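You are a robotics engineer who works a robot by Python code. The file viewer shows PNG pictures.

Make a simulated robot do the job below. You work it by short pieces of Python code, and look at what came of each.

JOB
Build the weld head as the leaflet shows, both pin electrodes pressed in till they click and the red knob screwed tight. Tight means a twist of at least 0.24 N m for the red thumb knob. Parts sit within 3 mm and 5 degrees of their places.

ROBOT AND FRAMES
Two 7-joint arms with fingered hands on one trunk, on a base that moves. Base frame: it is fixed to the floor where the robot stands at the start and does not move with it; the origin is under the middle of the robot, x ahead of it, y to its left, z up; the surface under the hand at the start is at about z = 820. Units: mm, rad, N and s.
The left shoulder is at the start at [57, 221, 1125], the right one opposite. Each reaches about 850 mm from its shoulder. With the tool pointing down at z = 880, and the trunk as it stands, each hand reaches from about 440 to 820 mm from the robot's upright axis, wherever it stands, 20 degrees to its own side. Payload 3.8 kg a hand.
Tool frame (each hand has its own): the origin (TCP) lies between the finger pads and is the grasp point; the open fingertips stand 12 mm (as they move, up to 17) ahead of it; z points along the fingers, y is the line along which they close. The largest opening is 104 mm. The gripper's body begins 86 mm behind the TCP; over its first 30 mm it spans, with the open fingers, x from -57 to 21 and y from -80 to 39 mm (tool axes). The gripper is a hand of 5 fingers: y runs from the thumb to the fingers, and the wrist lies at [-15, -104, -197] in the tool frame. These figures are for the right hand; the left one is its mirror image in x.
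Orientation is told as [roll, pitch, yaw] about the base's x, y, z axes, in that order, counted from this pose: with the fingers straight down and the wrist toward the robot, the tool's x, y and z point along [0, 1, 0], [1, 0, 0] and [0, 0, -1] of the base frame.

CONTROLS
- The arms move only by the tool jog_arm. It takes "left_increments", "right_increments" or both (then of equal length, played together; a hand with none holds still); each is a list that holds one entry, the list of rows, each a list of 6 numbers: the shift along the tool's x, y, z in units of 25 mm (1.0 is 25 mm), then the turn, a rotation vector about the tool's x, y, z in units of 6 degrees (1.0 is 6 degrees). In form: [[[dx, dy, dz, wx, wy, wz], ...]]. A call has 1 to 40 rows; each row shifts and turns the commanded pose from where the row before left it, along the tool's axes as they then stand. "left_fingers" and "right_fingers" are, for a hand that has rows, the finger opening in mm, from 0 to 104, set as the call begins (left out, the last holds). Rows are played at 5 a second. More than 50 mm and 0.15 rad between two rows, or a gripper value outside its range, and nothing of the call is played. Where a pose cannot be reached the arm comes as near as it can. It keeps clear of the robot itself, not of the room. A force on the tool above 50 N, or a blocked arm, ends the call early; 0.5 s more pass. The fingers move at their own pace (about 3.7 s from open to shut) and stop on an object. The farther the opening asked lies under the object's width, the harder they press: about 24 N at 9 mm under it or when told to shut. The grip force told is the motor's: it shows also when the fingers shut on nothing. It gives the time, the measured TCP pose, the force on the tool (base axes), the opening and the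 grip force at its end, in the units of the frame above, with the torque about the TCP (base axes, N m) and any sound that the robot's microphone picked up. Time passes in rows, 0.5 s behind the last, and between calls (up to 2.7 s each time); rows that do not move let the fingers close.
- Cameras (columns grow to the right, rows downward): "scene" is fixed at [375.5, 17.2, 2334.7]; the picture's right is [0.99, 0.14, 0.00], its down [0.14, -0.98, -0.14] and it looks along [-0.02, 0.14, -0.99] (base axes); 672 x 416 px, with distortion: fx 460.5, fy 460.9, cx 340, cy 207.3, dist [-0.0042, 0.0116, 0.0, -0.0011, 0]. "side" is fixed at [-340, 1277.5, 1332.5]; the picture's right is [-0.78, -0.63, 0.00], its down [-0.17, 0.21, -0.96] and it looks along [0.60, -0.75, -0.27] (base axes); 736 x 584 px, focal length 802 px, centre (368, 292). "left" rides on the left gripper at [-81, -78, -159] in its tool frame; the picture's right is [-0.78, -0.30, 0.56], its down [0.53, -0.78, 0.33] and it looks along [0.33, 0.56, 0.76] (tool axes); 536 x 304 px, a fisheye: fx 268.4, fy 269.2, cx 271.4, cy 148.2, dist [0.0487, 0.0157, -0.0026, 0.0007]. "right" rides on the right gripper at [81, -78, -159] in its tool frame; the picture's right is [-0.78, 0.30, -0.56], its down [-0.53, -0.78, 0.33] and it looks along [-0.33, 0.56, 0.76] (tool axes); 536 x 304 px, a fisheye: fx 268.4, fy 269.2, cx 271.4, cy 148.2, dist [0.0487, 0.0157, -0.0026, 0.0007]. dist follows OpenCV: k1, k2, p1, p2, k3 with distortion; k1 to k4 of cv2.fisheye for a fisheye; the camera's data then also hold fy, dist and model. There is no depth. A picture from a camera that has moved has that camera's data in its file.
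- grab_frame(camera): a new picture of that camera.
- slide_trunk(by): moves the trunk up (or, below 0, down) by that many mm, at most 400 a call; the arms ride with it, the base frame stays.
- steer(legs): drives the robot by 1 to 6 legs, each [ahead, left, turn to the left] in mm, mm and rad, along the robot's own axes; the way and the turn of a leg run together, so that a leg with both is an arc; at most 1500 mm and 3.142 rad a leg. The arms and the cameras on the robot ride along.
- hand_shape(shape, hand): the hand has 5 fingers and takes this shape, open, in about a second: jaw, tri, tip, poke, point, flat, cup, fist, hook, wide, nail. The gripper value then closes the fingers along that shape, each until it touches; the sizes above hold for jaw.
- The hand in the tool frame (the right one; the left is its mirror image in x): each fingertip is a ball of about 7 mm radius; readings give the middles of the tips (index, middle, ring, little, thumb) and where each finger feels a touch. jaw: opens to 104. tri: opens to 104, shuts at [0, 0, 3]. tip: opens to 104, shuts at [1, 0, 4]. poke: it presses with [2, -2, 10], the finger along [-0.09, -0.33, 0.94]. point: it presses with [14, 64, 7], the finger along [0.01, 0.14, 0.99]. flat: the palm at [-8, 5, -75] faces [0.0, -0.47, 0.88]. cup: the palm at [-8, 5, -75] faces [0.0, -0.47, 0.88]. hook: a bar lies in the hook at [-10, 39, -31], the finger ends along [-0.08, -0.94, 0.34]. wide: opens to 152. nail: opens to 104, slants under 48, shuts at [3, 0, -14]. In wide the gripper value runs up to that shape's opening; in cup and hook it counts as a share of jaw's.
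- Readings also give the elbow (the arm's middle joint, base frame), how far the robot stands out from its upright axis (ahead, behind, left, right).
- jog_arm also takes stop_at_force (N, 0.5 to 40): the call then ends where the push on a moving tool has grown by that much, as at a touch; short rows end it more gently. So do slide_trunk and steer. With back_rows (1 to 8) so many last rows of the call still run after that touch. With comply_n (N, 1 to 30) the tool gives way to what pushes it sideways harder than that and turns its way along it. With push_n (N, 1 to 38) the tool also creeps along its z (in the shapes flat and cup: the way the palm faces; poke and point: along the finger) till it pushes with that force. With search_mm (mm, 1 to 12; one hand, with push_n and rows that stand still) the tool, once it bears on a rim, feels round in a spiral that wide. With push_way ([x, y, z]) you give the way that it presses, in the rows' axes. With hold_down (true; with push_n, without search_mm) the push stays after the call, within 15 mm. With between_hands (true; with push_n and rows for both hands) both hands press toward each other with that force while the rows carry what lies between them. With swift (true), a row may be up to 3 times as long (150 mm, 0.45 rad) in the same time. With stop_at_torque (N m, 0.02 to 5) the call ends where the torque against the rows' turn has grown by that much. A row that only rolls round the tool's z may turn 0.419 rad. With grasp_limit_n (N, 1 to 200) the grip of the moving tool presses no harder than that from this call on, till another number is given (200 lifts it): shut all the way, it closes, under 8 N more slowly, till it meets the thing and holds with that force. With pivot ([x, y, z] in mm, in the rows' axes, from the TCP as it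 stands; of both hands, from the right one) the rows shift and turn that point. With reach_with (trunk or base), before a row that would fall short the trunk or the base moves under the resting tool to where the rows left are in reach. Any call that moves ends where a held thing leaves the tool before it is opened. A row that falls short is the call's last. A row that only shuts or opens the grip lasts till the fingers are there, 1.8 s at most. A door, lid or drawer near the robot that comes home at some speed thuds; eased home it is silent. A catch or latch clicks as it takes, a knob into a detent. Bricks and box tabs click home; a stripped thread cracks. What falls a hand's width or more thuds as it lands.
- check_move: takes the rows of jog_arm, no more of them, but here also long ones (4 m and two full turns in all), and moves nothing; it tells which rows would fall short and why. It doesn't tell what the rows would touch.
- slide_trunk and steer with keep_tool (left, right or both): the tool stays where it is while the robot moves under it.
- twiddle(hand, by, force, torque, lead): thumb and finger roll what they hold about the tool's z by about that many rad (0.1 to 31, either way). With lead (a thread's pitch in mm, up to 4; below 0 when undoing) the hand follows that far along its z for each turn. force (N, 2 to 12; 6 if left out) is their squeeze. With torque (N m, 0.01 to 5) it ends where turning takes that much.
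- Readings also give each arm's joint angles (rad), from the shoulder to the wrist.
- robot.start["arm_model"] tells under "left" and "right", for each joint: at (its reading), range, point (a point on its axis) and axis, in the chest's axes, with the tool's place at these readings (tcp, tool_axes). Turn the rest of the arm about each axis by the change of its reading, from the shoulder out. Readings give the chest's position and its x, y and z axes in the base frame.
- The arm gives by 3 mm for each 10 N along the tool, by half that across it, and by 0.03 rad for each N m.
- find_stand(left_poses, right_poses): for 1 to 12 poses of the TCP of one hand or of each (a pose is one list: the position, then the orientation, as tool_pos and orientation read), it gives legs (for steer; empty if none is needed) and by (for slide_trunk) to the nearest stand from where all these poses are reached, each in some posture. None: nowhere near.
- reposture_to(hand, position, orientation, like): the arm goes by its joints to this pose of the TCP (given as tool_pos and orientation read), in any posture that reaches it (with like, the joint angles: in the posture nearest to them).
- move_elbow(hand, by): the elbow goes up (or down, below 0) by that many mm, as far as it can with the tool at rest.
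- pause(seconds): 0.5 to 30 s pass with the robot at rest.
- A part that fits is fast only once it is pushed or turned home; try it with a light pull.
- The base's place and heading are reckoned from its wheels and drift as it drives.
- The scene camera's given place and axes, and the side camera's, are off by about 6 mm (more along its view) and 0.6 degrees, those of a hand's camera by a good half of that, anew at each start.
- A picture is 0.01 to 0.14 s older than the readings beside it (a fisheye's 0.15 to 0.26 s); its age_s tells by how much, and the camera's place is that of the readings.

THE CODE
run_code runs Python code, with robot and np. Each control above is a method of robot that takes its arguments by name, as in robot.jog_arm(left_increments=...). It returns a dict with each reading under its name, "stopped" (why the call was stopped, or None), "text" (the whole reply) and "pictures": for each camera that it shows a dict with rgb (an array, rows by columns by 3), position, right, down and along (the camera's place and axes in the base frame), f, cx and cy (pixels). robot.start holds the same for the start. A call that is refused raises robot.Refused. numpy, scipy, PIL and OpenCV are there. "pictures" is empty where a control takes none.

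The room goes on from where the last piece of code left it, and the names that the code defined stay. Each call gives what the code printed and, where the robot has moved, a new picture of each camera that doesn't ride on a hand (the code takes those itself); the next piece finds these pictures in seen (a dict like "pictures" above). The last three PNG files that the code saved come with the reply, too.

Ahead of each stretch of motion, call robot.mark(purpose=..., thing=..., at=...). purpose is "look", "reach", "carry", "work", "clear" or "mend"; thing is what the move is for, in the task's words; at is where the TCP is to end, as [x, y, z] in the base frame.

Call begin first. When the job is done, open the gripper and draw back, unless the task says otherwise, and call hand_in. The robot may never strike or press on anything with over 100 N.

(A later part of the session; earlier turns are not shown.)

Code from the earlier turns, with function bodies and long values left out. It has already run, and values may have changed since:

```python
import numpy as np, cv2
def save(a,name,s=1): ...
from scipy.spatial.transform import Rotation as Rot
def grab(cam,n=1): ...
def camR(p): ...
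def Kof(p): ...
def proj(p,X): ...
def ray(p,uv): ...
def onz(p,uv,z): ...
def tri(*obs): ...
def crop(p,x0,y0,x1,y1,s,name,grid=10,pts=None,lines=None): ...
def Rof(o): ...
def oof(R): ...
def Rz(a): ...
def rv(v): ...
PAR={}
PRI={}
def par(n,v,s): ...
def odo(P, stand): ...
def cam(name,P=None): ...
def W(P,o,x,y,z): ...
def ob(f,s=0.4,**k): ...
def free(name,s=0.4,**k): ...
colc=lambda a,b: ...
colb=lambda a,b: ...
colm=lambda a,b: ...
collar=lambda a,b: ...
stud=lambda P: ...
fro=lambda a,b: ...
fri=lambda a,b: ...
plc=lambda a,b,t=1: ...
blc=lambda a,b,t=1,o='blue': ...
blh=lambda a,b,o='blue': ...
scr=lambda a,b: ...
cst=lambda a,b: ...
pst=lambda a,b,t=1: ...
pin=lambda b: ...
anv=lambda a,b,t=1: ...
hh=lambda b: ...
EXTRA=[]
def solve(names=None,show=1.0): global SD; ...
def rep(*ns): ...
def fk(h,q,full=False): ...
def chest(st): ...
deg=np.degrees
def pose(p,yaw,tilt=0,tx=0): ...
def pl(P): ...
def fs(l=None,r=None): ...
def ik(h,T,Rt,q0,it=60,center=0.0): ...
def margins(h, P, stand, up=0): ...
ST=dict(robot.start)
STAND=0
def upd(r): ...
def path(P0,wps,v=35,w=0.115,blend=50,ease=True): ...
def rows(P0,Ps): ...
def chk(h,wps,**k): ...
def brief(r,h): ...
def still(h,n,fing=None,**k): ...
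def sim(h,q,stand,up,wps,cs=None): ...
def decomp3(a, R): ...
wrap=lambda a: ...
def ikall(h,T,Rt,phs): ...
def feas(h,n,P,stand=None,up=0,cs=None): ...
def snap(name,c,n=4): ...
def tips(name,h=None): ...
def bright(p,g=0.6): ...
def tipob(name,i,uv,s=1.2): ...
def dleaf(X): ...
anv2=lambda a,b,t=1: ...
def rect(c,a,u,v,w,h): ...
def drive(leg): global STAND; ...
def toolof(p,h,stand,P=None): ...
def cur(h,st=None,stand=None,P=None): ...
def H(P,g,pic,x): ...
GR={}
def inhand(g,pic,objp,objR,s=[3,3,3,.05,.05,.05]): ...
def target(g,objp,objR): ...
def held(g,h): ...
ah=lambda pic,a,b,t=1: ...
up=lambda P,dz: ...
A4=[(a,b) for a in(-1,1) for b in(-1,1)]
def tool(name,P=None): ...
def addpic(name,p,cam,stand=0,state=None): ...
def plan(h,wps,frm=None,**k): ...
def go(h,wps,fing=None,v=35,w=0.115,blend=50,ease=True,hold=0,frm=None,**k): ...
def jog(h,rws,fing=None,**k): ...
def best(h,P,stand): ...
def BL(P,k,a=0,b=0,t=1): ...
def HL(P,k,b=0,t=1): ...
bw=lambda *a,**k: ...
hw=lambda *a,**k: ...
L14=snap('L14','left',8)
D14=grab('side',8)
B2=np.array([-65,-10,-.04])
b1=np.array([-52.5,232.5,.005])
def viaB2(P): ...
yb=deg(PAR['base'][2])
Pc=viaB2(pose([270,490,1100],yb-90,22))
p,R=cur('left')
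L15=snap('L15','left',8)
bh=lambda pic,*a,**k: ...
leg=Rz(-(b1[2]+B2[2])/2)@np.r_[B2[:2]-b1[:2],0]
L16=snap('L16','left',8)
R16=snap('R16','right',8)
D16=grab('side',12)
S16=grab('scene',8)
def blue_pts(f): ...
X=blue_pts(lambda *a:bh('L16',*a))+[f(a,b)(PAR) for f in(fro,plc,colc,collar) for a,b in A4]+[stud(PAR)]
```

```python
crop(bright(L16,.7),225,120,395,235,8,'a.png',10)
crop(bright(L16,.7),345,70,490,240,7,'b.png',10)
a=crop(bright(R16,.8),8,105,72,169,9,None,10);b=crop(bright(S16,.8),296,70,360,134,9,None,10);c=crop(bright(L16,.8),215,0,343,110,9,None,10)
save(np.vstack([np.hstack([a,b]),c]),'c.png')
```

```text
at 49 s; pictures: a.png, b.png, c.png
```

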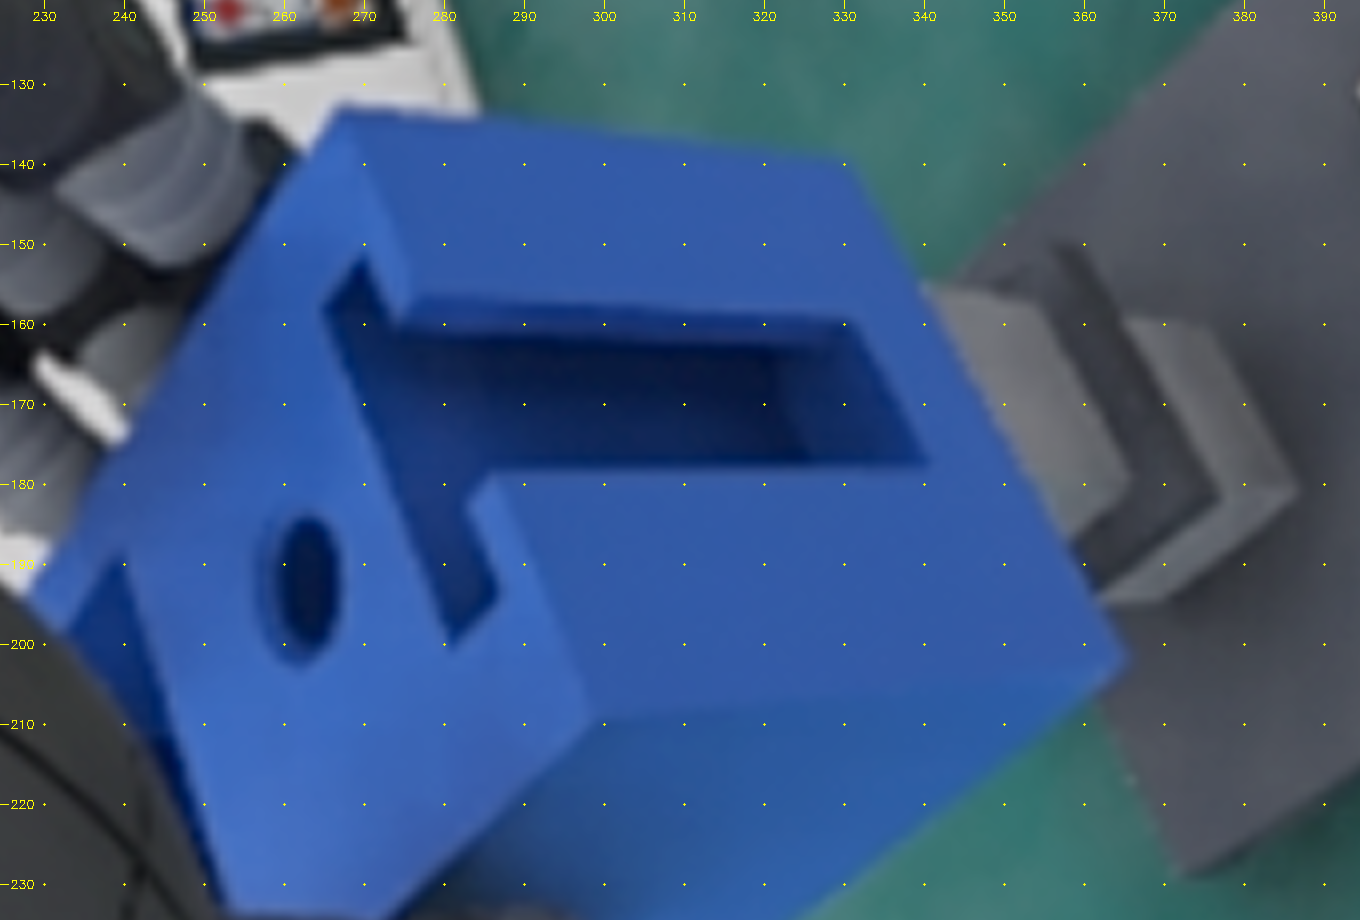

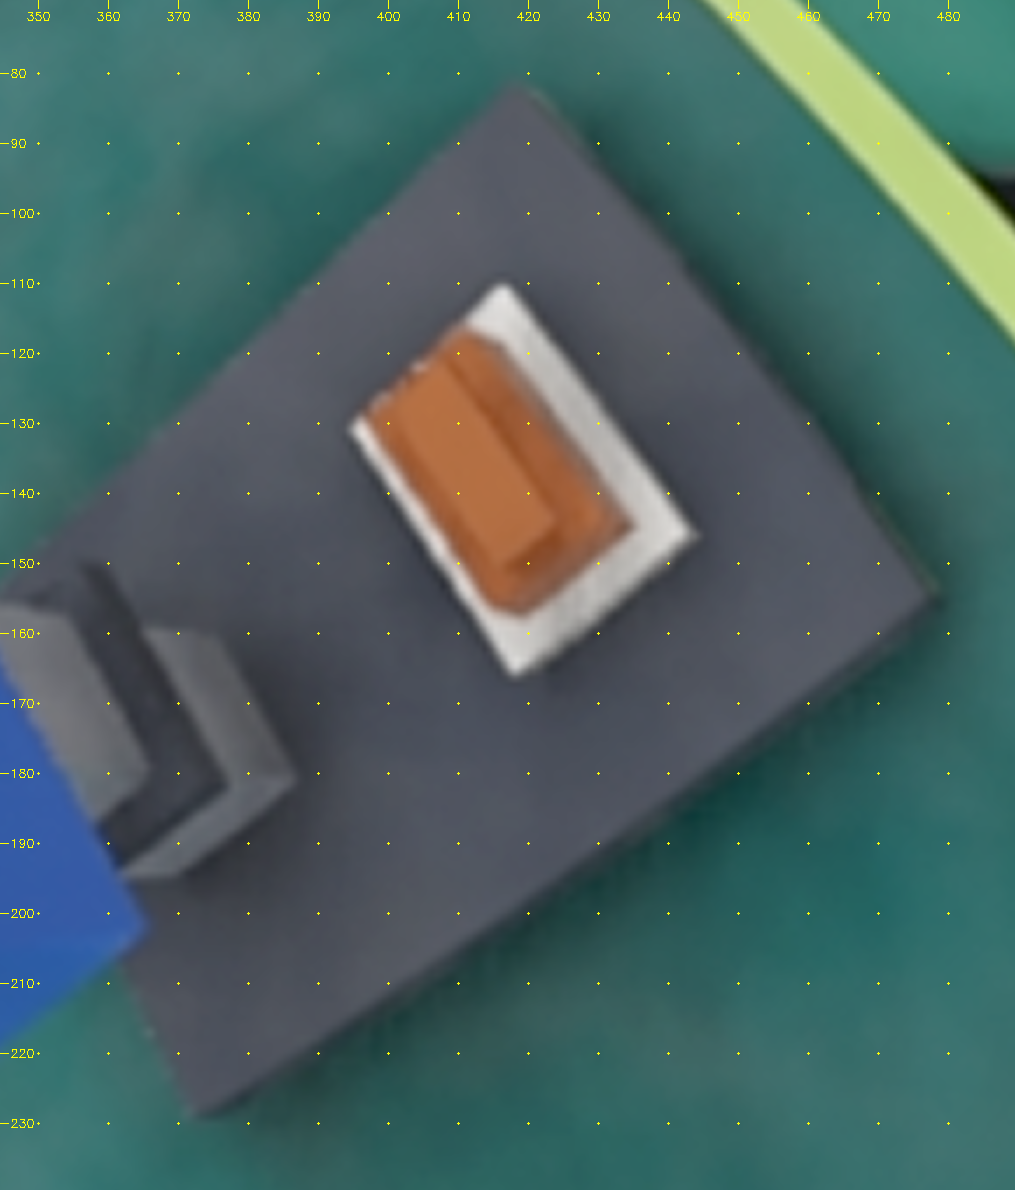

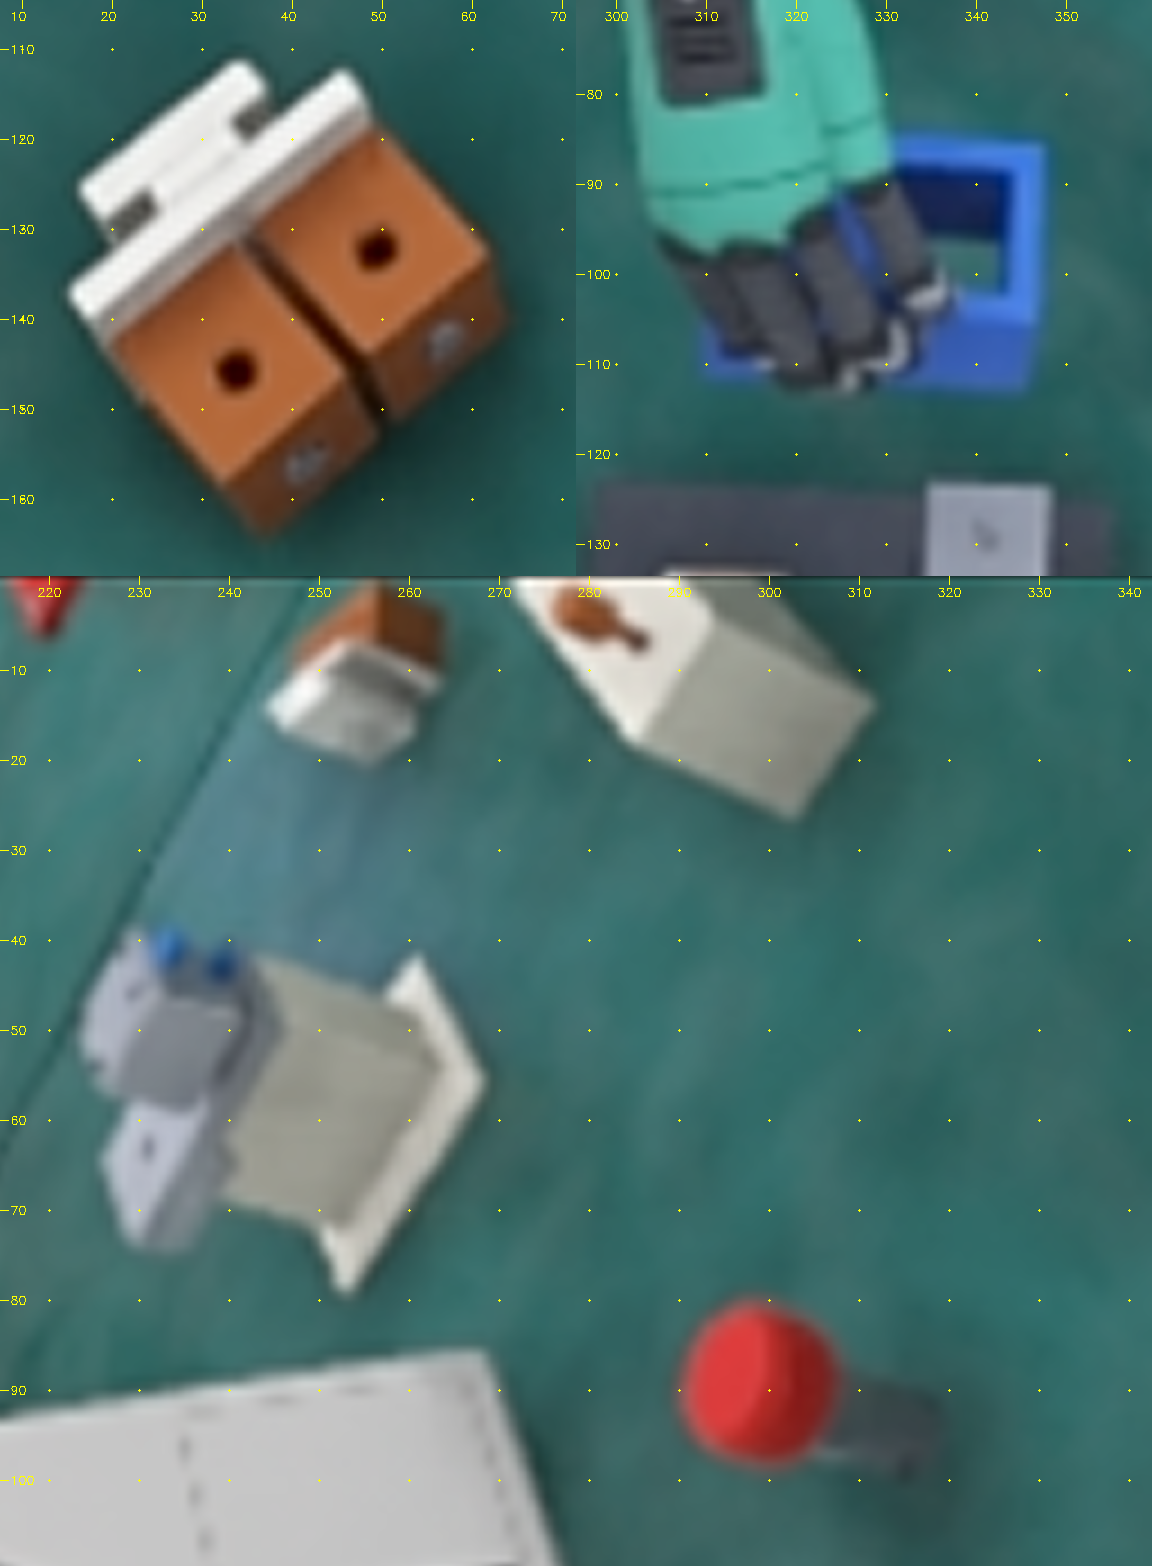

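```python
f=lambda *a:bh('L16',*a)
ob(f('c',-1,-1),L16=(266.8,132.5),D16=(419.3,239.8));ob(f('c',-1,1),L16=(298.8,209.6),D16=(396.3,248.8));ob(f('c',-1,-1,0),L16=(330.2,139.2),D16=(420.7,285),S16=(309.2,111.5));ob(f('c',-1,1,0),L16=(365.8,201.8),D16=(399,296.3));ob(f('h',-1,-1),L16=(239.8,187.8))
ob(f('c',1,1),D16=(326.8,245.3),S16=(347.7,85.6));ob(f('c',1,1,0),D16=(330.3,289.9));ob(f('c',1,-1),S16=(346.7,105.7));ob(f('c',1,-1,0),S16=(345.6,113.4))
ob(f('sb',0,-1),L16=(264.7,158.3));ob(f('sb',0,1),L16=(281.2,201));ob(f('sl',0,-1),L16=(269.8,151.3));ob(f('sl',0,1),L16=(287.1,194.2));ob(f('no',0,1),L16=(286,178.4));ob(f('ni',0,1),L16=(282.6,182.5));ob(f('no',0,-1),L16=(276.3,156.3));ob(f('ni',0,-1),L16=(273.4,160.8));ob(f('nf',0,1),.6,L16=(341,177.7));ob(f('nf',0,-1),.6,L16=(331.3,159.3))
ob(fro(-1,-1),L16=(416.5,109.6));ob(fro(-1,1),L16=(443.7,145.8));ob(fro(1,1),L16=(417.8,166.2));ob(fro(1,-1),L16=(394,130.4))
ob(plc(-1,-1),.6,L16=(418.3,81.3));ob(plc(-1,1),.6,L16=(477.3,154.8));ob(plc(1,1),.6,L16=(372,228.5))
ob(colb(-1,1),.5,L16=(387,181));ob(colb(-1,-1),.6,L16=(375.3,160.3));ob(colm(-1,1),.5,L16=(366.3,179.6));ob(colm(-1,-1),.5,L16=(354.2,157.5))
ob(cst(-1,-1),.6,L16=(260.8,41.3));ob(cst(-1,1),.6,L16=(268.2,55.5));ob(cst(1,1),.6,L16=(252.5,79.7));ob(pst(1,1),.6,L16=(285,18.3));ob(pst(-1,1),.6,L16=(293.8,4.3));ob(pst(1,1,0),.6,L16=(303,27));ob(pst(-1,1,0),.6,L16=(312,13.8));free('lf_br',.7,L16=(268.5,85.4));free('lf_red',.6,L16=(253,120.6))
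ob(lambda P:W(P,'cyl',P['cyld'][2],0,P['cyld'][3]),.6,L16=(231,63));ob(lambda P:W(P,'knob',0,0,P['knobd'][0]),.7,L16=(295.3,88))
ob(hw('hole',1),R16=(33.8,145.7));ob(hw('hole',-1),R16=(49.3,132.2));ob(hw('cf',1),R16=(32.3,158.7));ob(hw('cf',-1),R16=(62.2,132.6));ob(hw('cf',1,0),.7,R16=(36.6,164.8));ob(hw('cf',-1,0),.7,R16=(64.2,139.7));ob(hw('cb',-1),R16=(49.1,118.2));ob(hw('cb',1),R16=(19.8,143.2))
ob(hw('p1',1),R16=(14.7,137));ob(hw('p1',-1),R16=(45.8,111.8));ob(hw('p0',1),R16=(17.5,140.4));ob(hw('p0',-1),R16=(48.3,115.4));ob(hw('t1',1),R16=(16,125.3));ob(hw('t1',-1),R16=(34.5,110.7));ob(hw('t0',-1),R16=(37.5,114.5));ob(hw('t0',1),R16=(18.7,129.2))
solve(show=1.3); rep('c_left','zt','odo2','base','col','blued','g_blue','n_L16','n_R16','hold','holdd','hp','ht')
def heldp(g,pic):
    p,R=tool(pic);q=PAR[g];return p+R@q[:3],R@rv(q[3:])@GR[g]
def rel(g,pic,o='base'):
    p,R=heldp(g,pic);Rb=Rz(PAR[o][2]);print('rel',np.round(Rb.T@(p-W(PAR,o,0,0,0)),2).tolist(),'deg',np.round(Rot.from_matrix(Rb.T@R).as_euler('xyz',degrees=True),2).tolist())
rel('g_blue','L16')
Pt=target('g_blue',W(PAR,'base',0,0,PAR['col'][1]),Rz(PAR['base'][2]));print(Pt[0],deg(oof(Pt[1])))
```

```text
chi2 358.7 n 824
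  res D0 [324. 433.] [0.3 1.3]
  res D0 [444.8 468. ] [-0.1  1.6]
  res R1 [275.2 144. ] [-0.7 -1.1]
  res R1 [246.5 252.5] [0.3 1.5]
c_left [ 4.287 -1.318 -1.332 -0.    -0.002  0.   ] +- [0.565 0.557 0.917 0.002 0.001 0.001]
zt [820.074] +- [0.757]
odo2 [-2.758  0.562 -0.005] +- [1.151 1.251 0.002]
base [323.982 433.312   0.096] +- [0.807 0.72  0.002]
col [ 19.63  183.54  207.415] +- [0.086 0.463 0.57 ]
blued [ 29.663 -73.96   29.24   59.816  19.917 -46.192] +- [0.317 0.269 0.105 0.232 0.117 0.374]
g_blue [10.728 -0.871 57.812 -0.003 -0.059 -0.024] +- [0.6   0.73  0.856 0.004 0.003 0.003]
n_L16 [-0.342 -0.118 -0.144 -0.     0.    -0.   ] +- [0.557 0.668 0.61  0.001 0.001 0.002]
n_R16 [ 0.006 -0.04  -0.17  -0.    -0.     0.   ] +- [0.675 0.671 0.666 0.002 0.002 0.002]
hold [ 427.22  -239.334    1.051] +- [1.072 1.043 0.005]
holdd [ 14.476  29.287  27.365 -13.151] +- [0.286 0.72  0.2   0.389]
hp [16.547 23.158 27.54  39.292] +- [0.357 0.405 0.207 0.634]
ht [28.482 35.578 16.37   8.116] +- [0.412 0.406 0.205 0.787]
rel [-20.6, 65.98, 228.81] deg [-0.49, 3.72, 1.48]
[ 289.5  429.5 1051.1] [ 25.6   0.5 -85.8]
at 49 s; pictures: none, as the robot has not moved
```

```python
robot.mark(purpose='carry',thing='blue slide',at=(Pt[0]-[0,0,106]).tolist())
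r=go('left',[up(Pt,42),up(Pt,7)],frm=tool('L16'),v=20,blend=12,hold=1)
def blue_view(k):
    L=snap('L%d'%k,'left',8);D=grab('side',12);addpic('D%d'%k,D,'side',STAND,dict(ST))
    X=blue_pts(lambda *a:bh('L%d'%k,*a))+[f(a,b)(PAR) for f in(fro,plc,colc,colb,colm) for a,b in A4]
    crop(bright(L,.7),255,90,495,280,6,'a.png',10,proj(cam('L%d'%k),X))
    crop(bright(D,.7),335,255,455,350,9,'b.png',10,proj(cam('D%d'%k),X))
blue_view(17);rel('g_blue','L17')
```

```text
t 50.8 stop: None | world [ 290.7  429.5 1057.7] [25.64, 0.41, -85.77]
    left_wrist_force: [0.0, -0.6, -6.5]
    left_wrist_torque: [-0.01, 0.02, 0.01]
    left_grip_width: 47.1
    left_gripper_force: 19.6
    left_shape: jaw
    left_fingertips: [[-5.2, 32.7, 3.4], [10.6, 33.3, 4.2], [27.6, 32.8, 0.4], [42.7, 27.4, -11.6], [-0.9, -35.0, 3.3]]
    left_touch: [[-5.9, 28.3, 3.6], [10.7, 28.5, 4.2], [27.2, 28.2, -0.1], -, [-0.3, -30.5, 2.6]]
    left_joint angles: [-0.426, 0.949, 0.935, 1.944, 1.799, -1.635, -1.581]
    left_elbow: [-80.2, 461.7, 1098.3]
    left joints allow a turn about the tool's z of: [1.92, -1.745]
    robot x, y, heading: [-64.3, -10.0, -0.032]
    chest position: [-80.2, -10.0, 1244.0]
rel [1.19, -0.17, 190.13] deg [-0.11, 0.0, 0.01]
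at 51 s; pictures: scene, side, a.png, b.png
```

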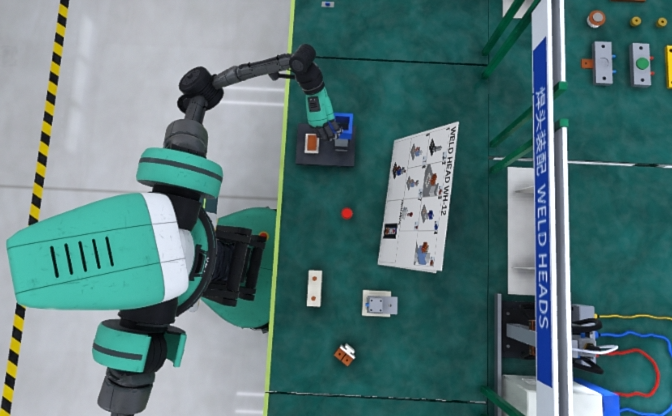

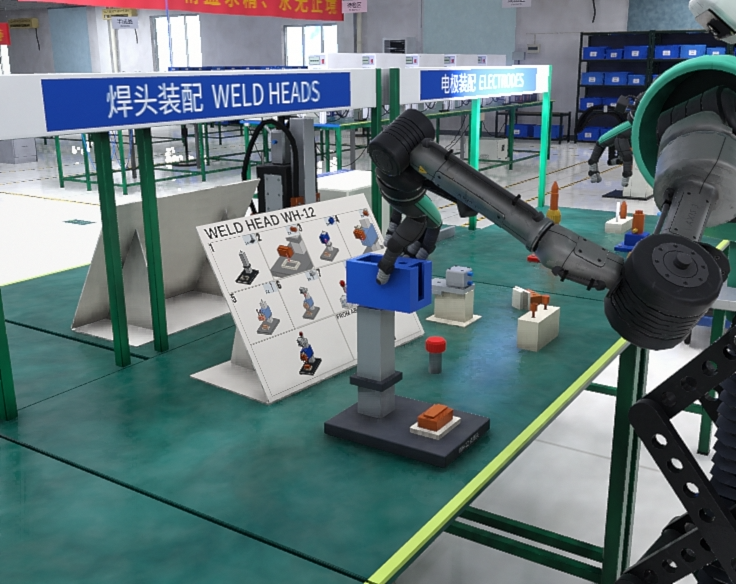

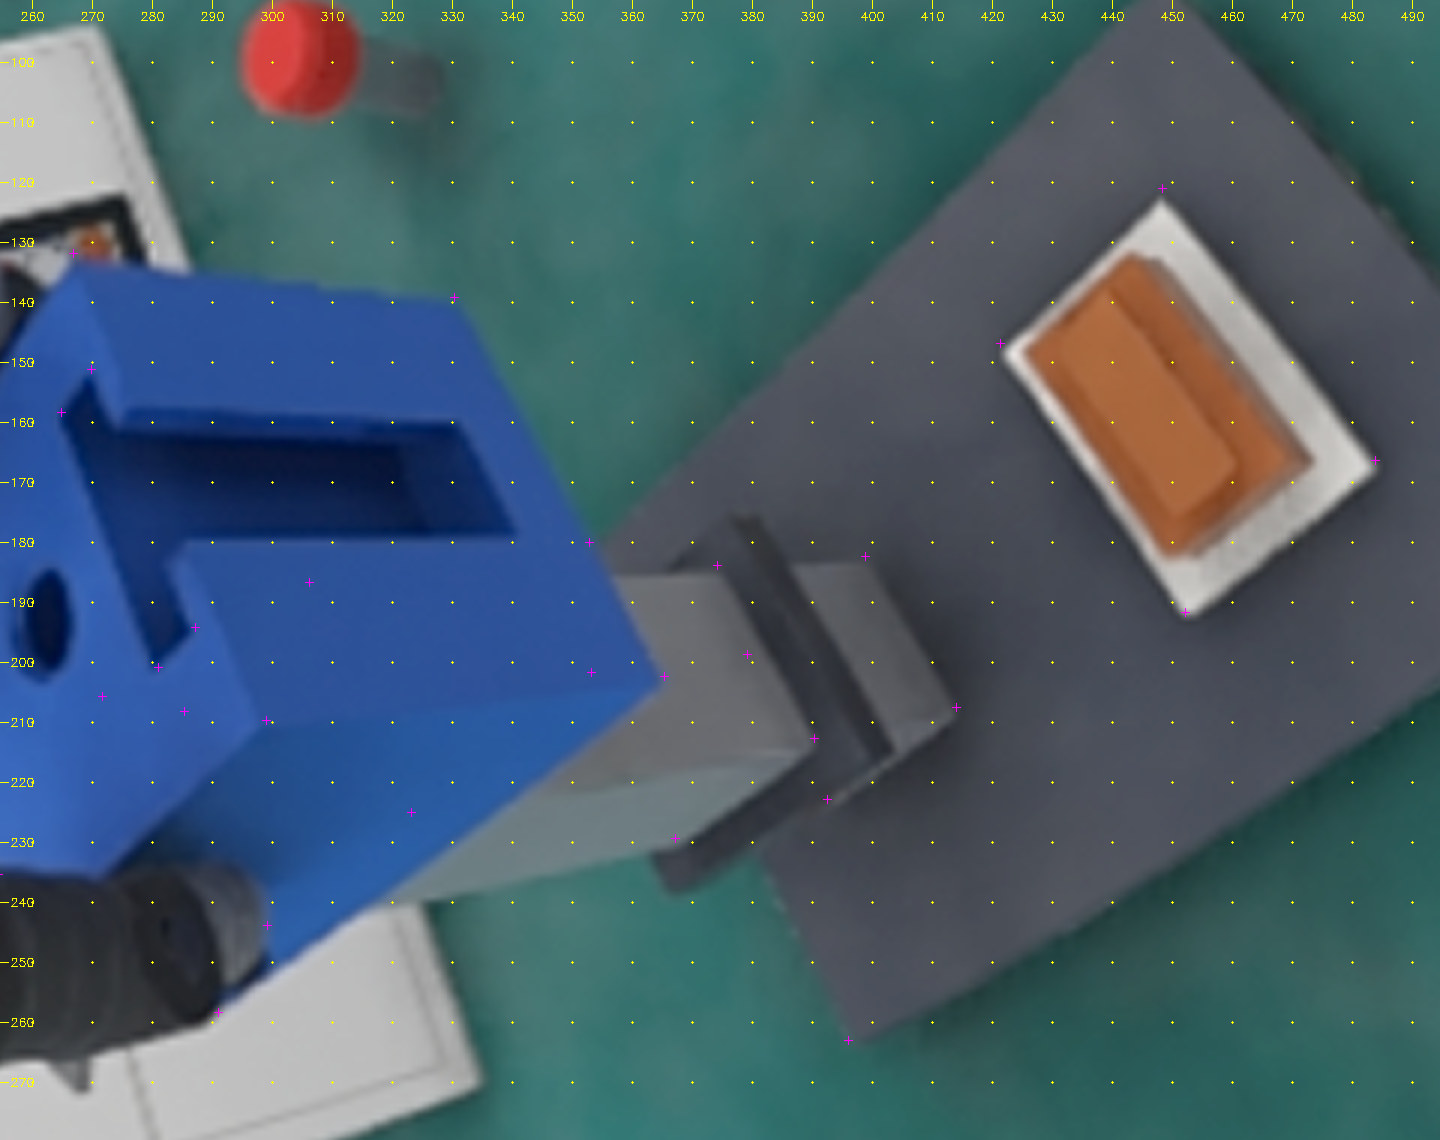

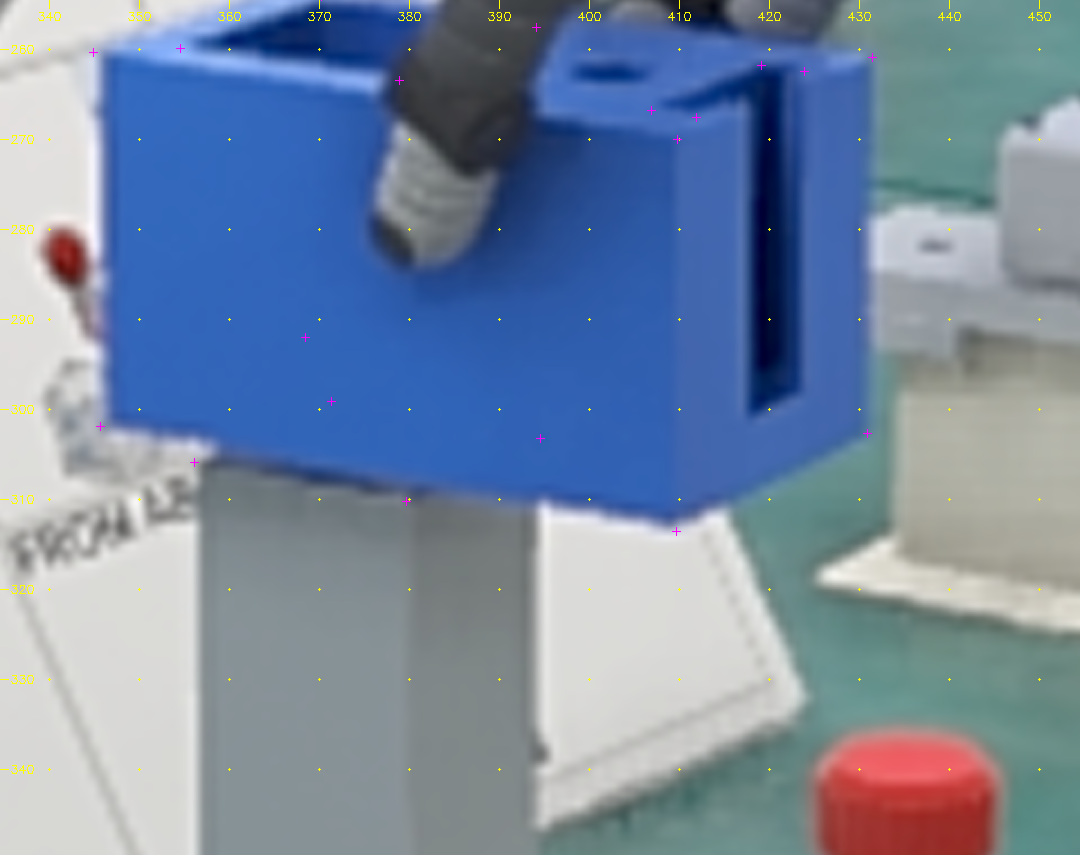

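```python
def regrip(g2,g,s=[1,1,1,.02,.02,.02]):
    GR[g2]=GR[g];par(g2,PAR[g],100);s=np.array(s);EXTRA.append(lambda P:(P[g2]-P[g])/s)
regrip('g_blue2','g_blue',[.6,.6,.6,.01,.02,.01])
bh=lambda pic,*a,**k:(lambda P:H(P,'g_blue2',pic,BL(P,*a,**k)))
f=lambda *a:bh('L17',*a)
ob(f('c',-1,-1),L17=(266.6,133.2),D17=(431.6,260.7));ob(f('c',-1,1),L17=(298,210.7),D17=(409.7,269.6));ob(f('c',-1,-1,0),L17=(330.4,139.7),D17=(431,302.6));ob(f('c',-1,1,0),L17=(365.3,203.2),D17=(409.7,313))
ob(f('c',1,1),D17=(345.6,260.7));ob(f('c',1,1,0),D17=(346.6,302));ob(f('no',0,1),L17=(285.3,179.7));ob(f('nf',0,1),.6,L17=(341,179));ob(f('nf',0,-1),.6,L17=(331.6,160));ob(f('sb',0,1),L17=(281,202))
ob(fro(-1,-1),L17=(448.2,122.4));ob(fro(-1,1),L17=(484.2,167.6));ob(fro(1,1),L17=(452.4,193));ob(fro(1,-1),L17=(421.3,148.3));ob(plc(1,1),.6,L17=(396.5,264))
ob(colb(-1,1),.5,L17=(414.2,208.6));ob(colb(-1,-1),.6,L17=(399,183.5));ob(colm(-1,1),.5,L17=(390.6,214.2));ob(colm(-1,-1),.5,L17=(374.3,185.4));ob(colm(1,1),.6,L17=(367.3,230.8));free('lf_br',.7,L17=(271.5,94));free('lf_bl',.7,L17=(335.3,270.3))
solve(show=1.3); rep('odo2','g_blue2','n_L17');rel('g_blue2','L17')
Pt=target('g_blue2',W(PAR,'base',0,0,PAR['col'][1]),Rz(PAR['base'][2]));print(Pt[0],deg(oof(Pt[1])))
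```

```text
chi2 381.4 n 882
  res D0 [324. 433.] [0.3 1.4]
  res D0 [444.8 468. ] [-0.1  1.6]
  res R1 [275.2 144. ] [-0.7 -1.1]
  res R1 [246.5 252.5] [0.4 1.6]
  res L12 [376.5  40. ] [ 1.3 -0. ]
  res L12 [244.3 154.5] [1.1 0.7]
  res L17 [335.3 270.3] [-0.7  1.2]
odo2 [-3.232  0.221 -0.005] +- [1.081 1.177 0.002]
g_blue2 [10.744 -1.057 58.596 -0.002 -0.068 -0.019] +- [0.599 0.751 0.88  0.004 0.003 0.004]
n_L17 [-0.13  -0.458 -0.137  0.002 -0.001 -0.   ] +- [0.488 0.536 0.53  0.002 0.002 0.002]
rel [0.75, -1.18, 189.86] deg [0.01, 0.47, -0.31]
[ 288.7  429.3 1051.4] [ 26.1   0.3 -85.5]
at 51 s; pictures: none, as the robot has not moved
```

```python
P0=tool('L17')
Ps=path(P0,[up(Pt,3.5),up(Pt,-8)],v=2,blend=0,ease=False)+path(up(Pt,-8),[up(Pt,-110)],v=5,ease=False)
r=upd(robot.jog_arm(left_increments=[rows(P0,Ps)],stop_at_force=5)); brief(r,'left')
```

```text
t 57.2 stop: stopped in row 29 (left hand): the force on the tool changed by as much as was asked; the commanded pose now lies on the row's line, as far along as the tool got | world [290.7 429.7 947.3] [26.08, 0.35, -85.73]
    left_wrist_force: [-1.0, -0.3, -3.8]
    left_wrist_torque: [0.0, 0.03, 0.0]
    left_grip_width: 47.4
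    left_gripper_force: 19.9
    left_shape: jaw
    left_fingertips: [[-5.2, 32.7, 3.4], [10.2, 31.5, 4.2], [27.6, 32.8, 0.4], [42.7, 27.4, -11.6], [-0.9, -35.0, 3.3]]
    left_touch: [[-5.2, 27.8, 4.6], [10.2, 28.3, 4.1], [27.2, 27.6, 0.1], -, [-1.0, -30.1, 2.8]]
    left_joint angles: [-0.473, 0.806, 0.756, 1.885, 1.662, -1.482, -1.796]
    left_elbow: [-104.2, 437.1, 1072.6]
    left joints allow a turn about the tool's z of: [2.094, -1.92]
    robot x, y, heading: [-64.3, -10.0, -0.032]
    chest position: [-80.7, -10.1, 1244.4]
    stopped in row 29 (left hand): the force on the tool changed by as much as was asked; the commanded pose now lies on the row's line, as far along as the tool got
at 57 s; pictures: scene, side
```

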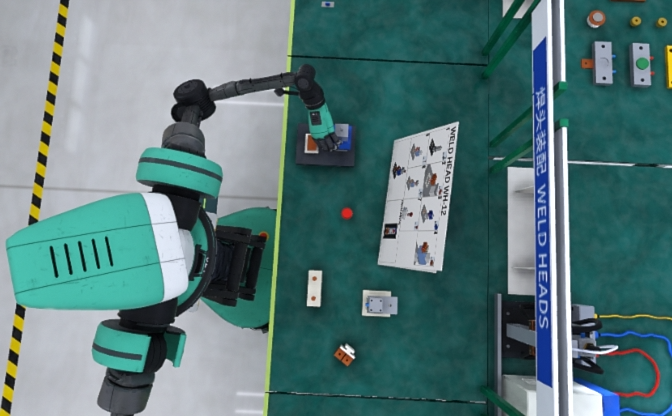

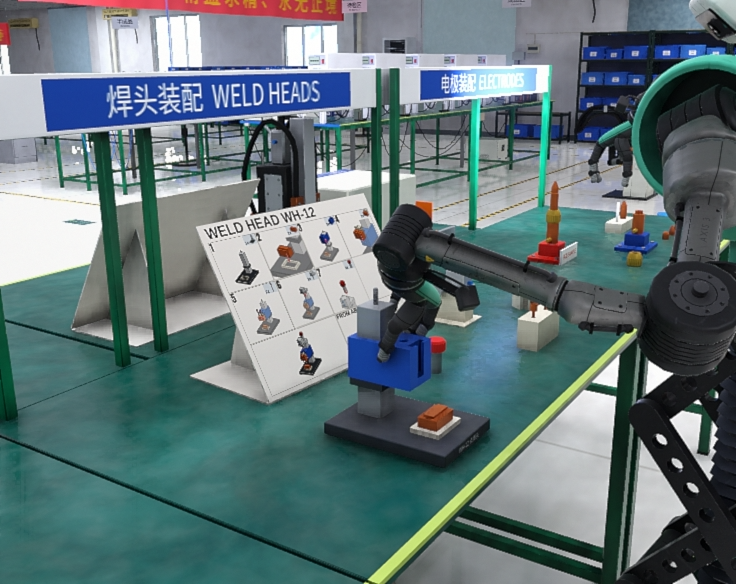

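```python
L18=snap('L18','left',8);D18=grab('side',12);addpic('D18',D18,'side',STAND,dict(ST))
bs=lambda *a:(lambda P:W(P,'base',*(np.array(BL(P,*a))+[0,0,P['collar'][1]])))
X=blue_pts(bs)+[f(a,b)(PAR) for f in(fro,plc,colc,colb) for a,b in A4]
crop(bright(D18,.7),320,270,500,470,6,'b.png',10,proj(cam('D18'),X))
p,R=cur('left')
yh=deg(PAR['hold'][2])-90
Ph=pose(W(PAR,'hold',1.5,0,22),yh);print(Ph[0],yh)
wl=[(p+[-22,-2,45],R),pose([225,380,1050],-78,20),pose([390,140,1030],-55,8),pose([425,-180,975],-35),up(Ph,75)]
chk('left',wl+[Ph],v=40)
```

```text
[ 427.9 -238.2  842. ] -29.791443872434876
25 rows: every row is in reach
left fingertips at the last pose, as now bent (base frame): [[459.0, -256.0, 836.0], [467.0, -242.0, 836.0], [476.0, -228.0, 840.0], [479.0, -211.0, 852.0], [403.0, -219.0, 837.0]]
at 57 s; pictures: scene, side, b.png
```

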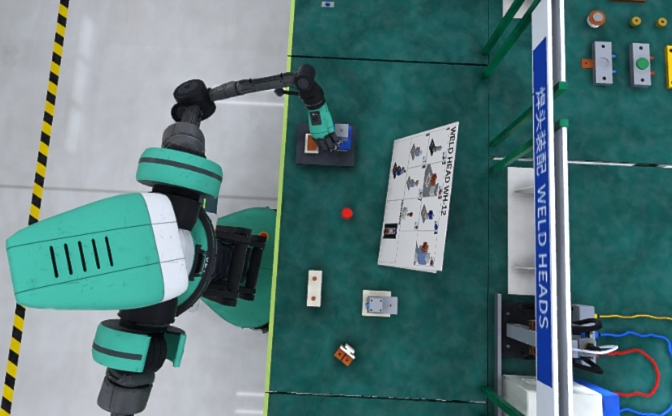

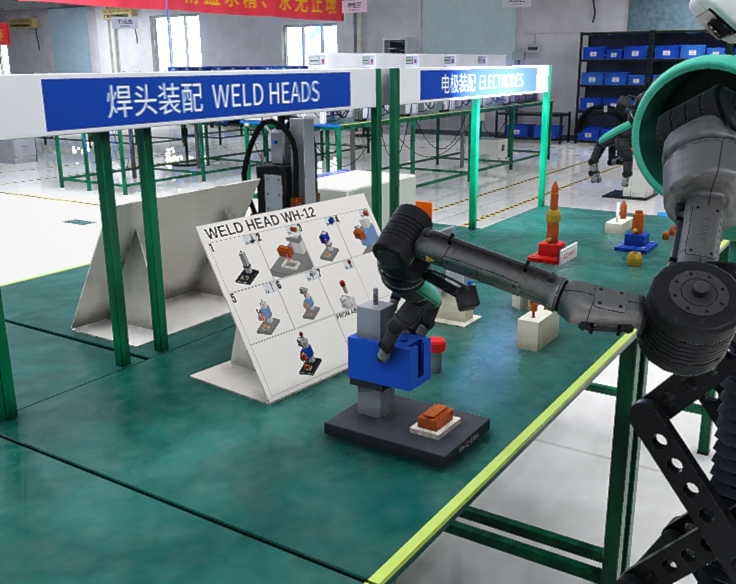

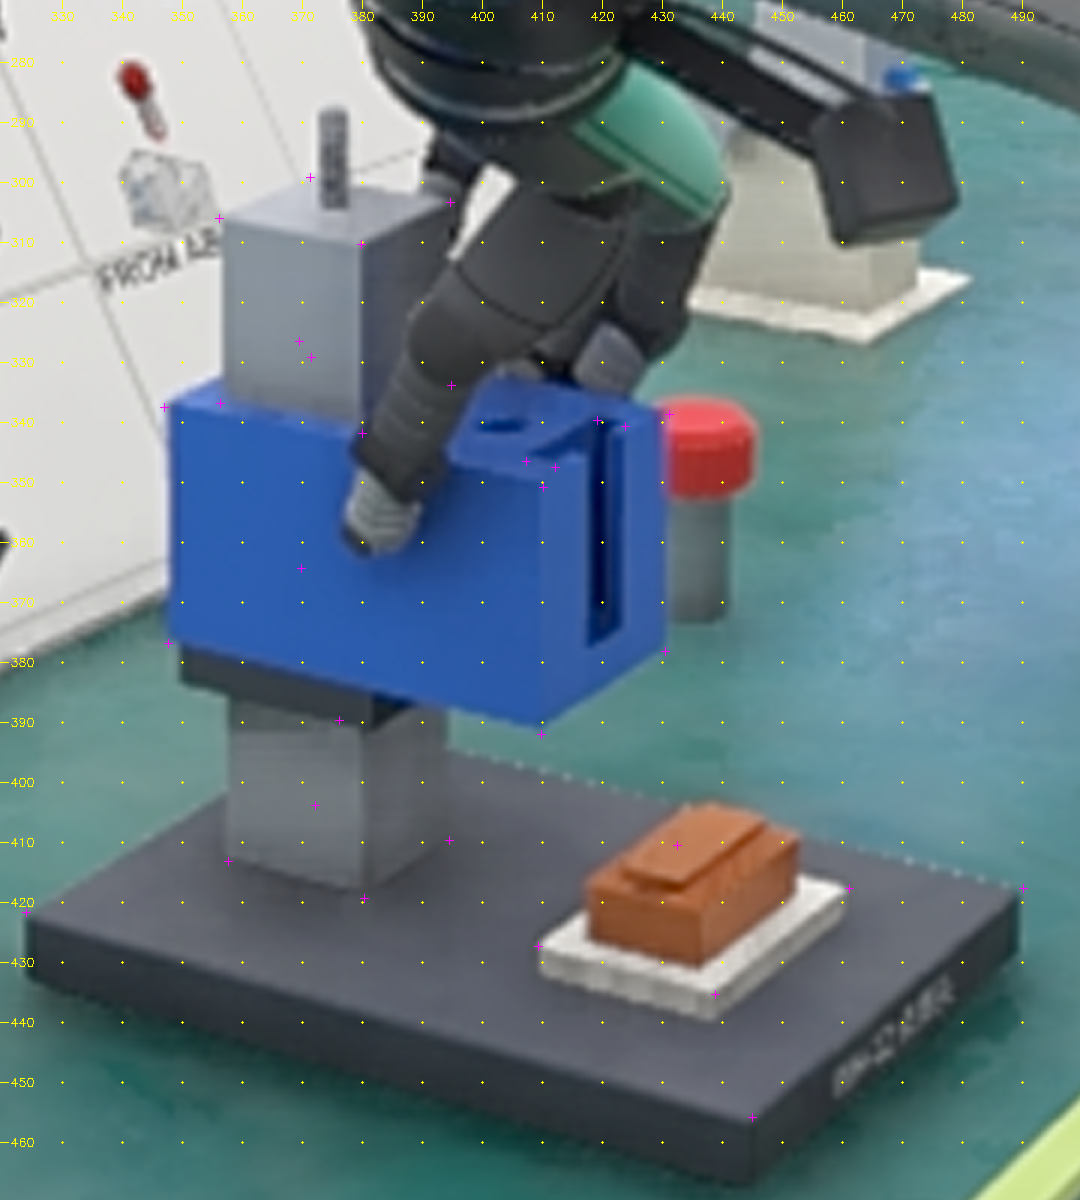

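```python
robot.mark(purpose='clear',thing='blue slide',at=[225,380,1050])
r=still('left',1,fing=74)
robot.mark(purpose='reach',thing='electrode holder',at=Ph[0].tolist())
r=go('left',wl,v=38,blend=45)
r=upd(robot.hand_shape(shape='tri',hand='left')); brief(r,'left')
L19=snap('L19','left',8);R19=snap('R19','right',8);D19=grab('side',12);addpic('D19',D19,'side',STAND,dict(ST));S19=grab('scene',8);addpic('S19',S19,'scene',STAND,dict(ST))
def hold_pts(f): return [f(k,b,1)(PAR) for k in('hole','cf','cb','p0','p1','t0','t1') for b in(-1,1)]+[f(k,b,0)(PAR) for k in('cf','p1','t1') for b in(-1,1)]
X=hold_pts(hw)+list(tips('L19'))
crop(bright(L19,.8),0,0,536,304,2,'a.png',20,proj(cam('L19'),X))
crop(bright(L19,.7),245,160,355,270,10,'b.png',10,proj(cam('L19'),X))
crop(bright(D19,.7),340,280,445,400,9,'c.png',10,proj(cam('D19'),blue_pts(bs)))
```

```text
t 59.3 stop: None | world [290.2 431.  945.7] [26.21, 0.36, -85.25]
    left_wrist_force: [-0.4, 0.1, 0.7]
    left_mean force: [-0.14, -0.23, -0.32]
    left_wrist_torque: [-0.01, -0.01, -0.01]
    left_grip_width: 74.9
    left_gripper_force: 0.0
    left_shape: jaw
    left_fingertips: [[-5.9, 44.0, 3.4], [10.9, 44.8, 3.7], [27.9, 44.6, 0.0], [43.1, 43.4, -13.3], [0.0, -45.1, 3.0]]
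    left_joint angles: [-0.471, 0.805, 0.756, 1.883, 1.658, -1.477, -1.794]
    left_elbow: [-105.4, 438.4, 1067.9]
    left joints allow a turn about the tool's z of: [2.094, -1.92]
    robot x, y, heading: [-64.3, -10.0, -0.032]
    chest position: [-80.9, -10.6, 1244.4]
t 65.2 stop: None | world [ 423.9 -238.5  915.7] [0.07, 0.05, -29.97]
    left_wrist_force: [0.6, -0.6, 0.8]
    left_wrist_torque: [0.03, 0.0, 0.02]
    left_grip_width: 74.6
    left_gripper_force: 0.1
    left_shape: jaw
    left_fingertips: [[-5.9, 44.0, 3.4], [10.9, 44.8, 3.7], [27.9, 44.6, 0.0], [43.1, 43.4, -13.3], [0.0, -45.1, 3.0]]
    left_joint angles: [1.075, -0.161, -1.265, 1.152, 0.476, -1.185, 0.771]
    left_elbow: [209.1, 127.4, 1100.9]
    left joints allow a turn about the tool's z of: [1.222, -0.524]
    robot x, y, heading: [-64.3, -10.0, -0.032]
    chest position: [-81.3, -10.1, 1244.0]
t 66.1 stop: None | world [ 423.5 -238.4  915.6] [0.02, 0.01, -29.98]
    left_wrist_force: [-0.1, 0.9, 0.5]
    left_wrist_torque: [0.01, 0.02, 0.02]
    left_grip_width: 98.6
    left_gripper_force: 0.0
    left_shape: tri
    left_fingertips: [[-8.2, 58.5, 3.3], [9.5, 59.3, 3.8], [25.9, -8.2, -49.8], [36.8, -9.5, -56.2], [-0.7, -59.4, 2.6]]
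    left_joint angles: [1.073, -0.159, -1.265, 1.154, 0.476, -1.185, 0.771]
    left_elbow: [208.6, 125.5, 1100.6]
    robot x, y, heading: [-64.3, -10.0, -0.032]
    chest position: [-81.6, -10.1, 1244.0]
at 66 s; pictures: scene, side, a.png, b.png, c.png
```

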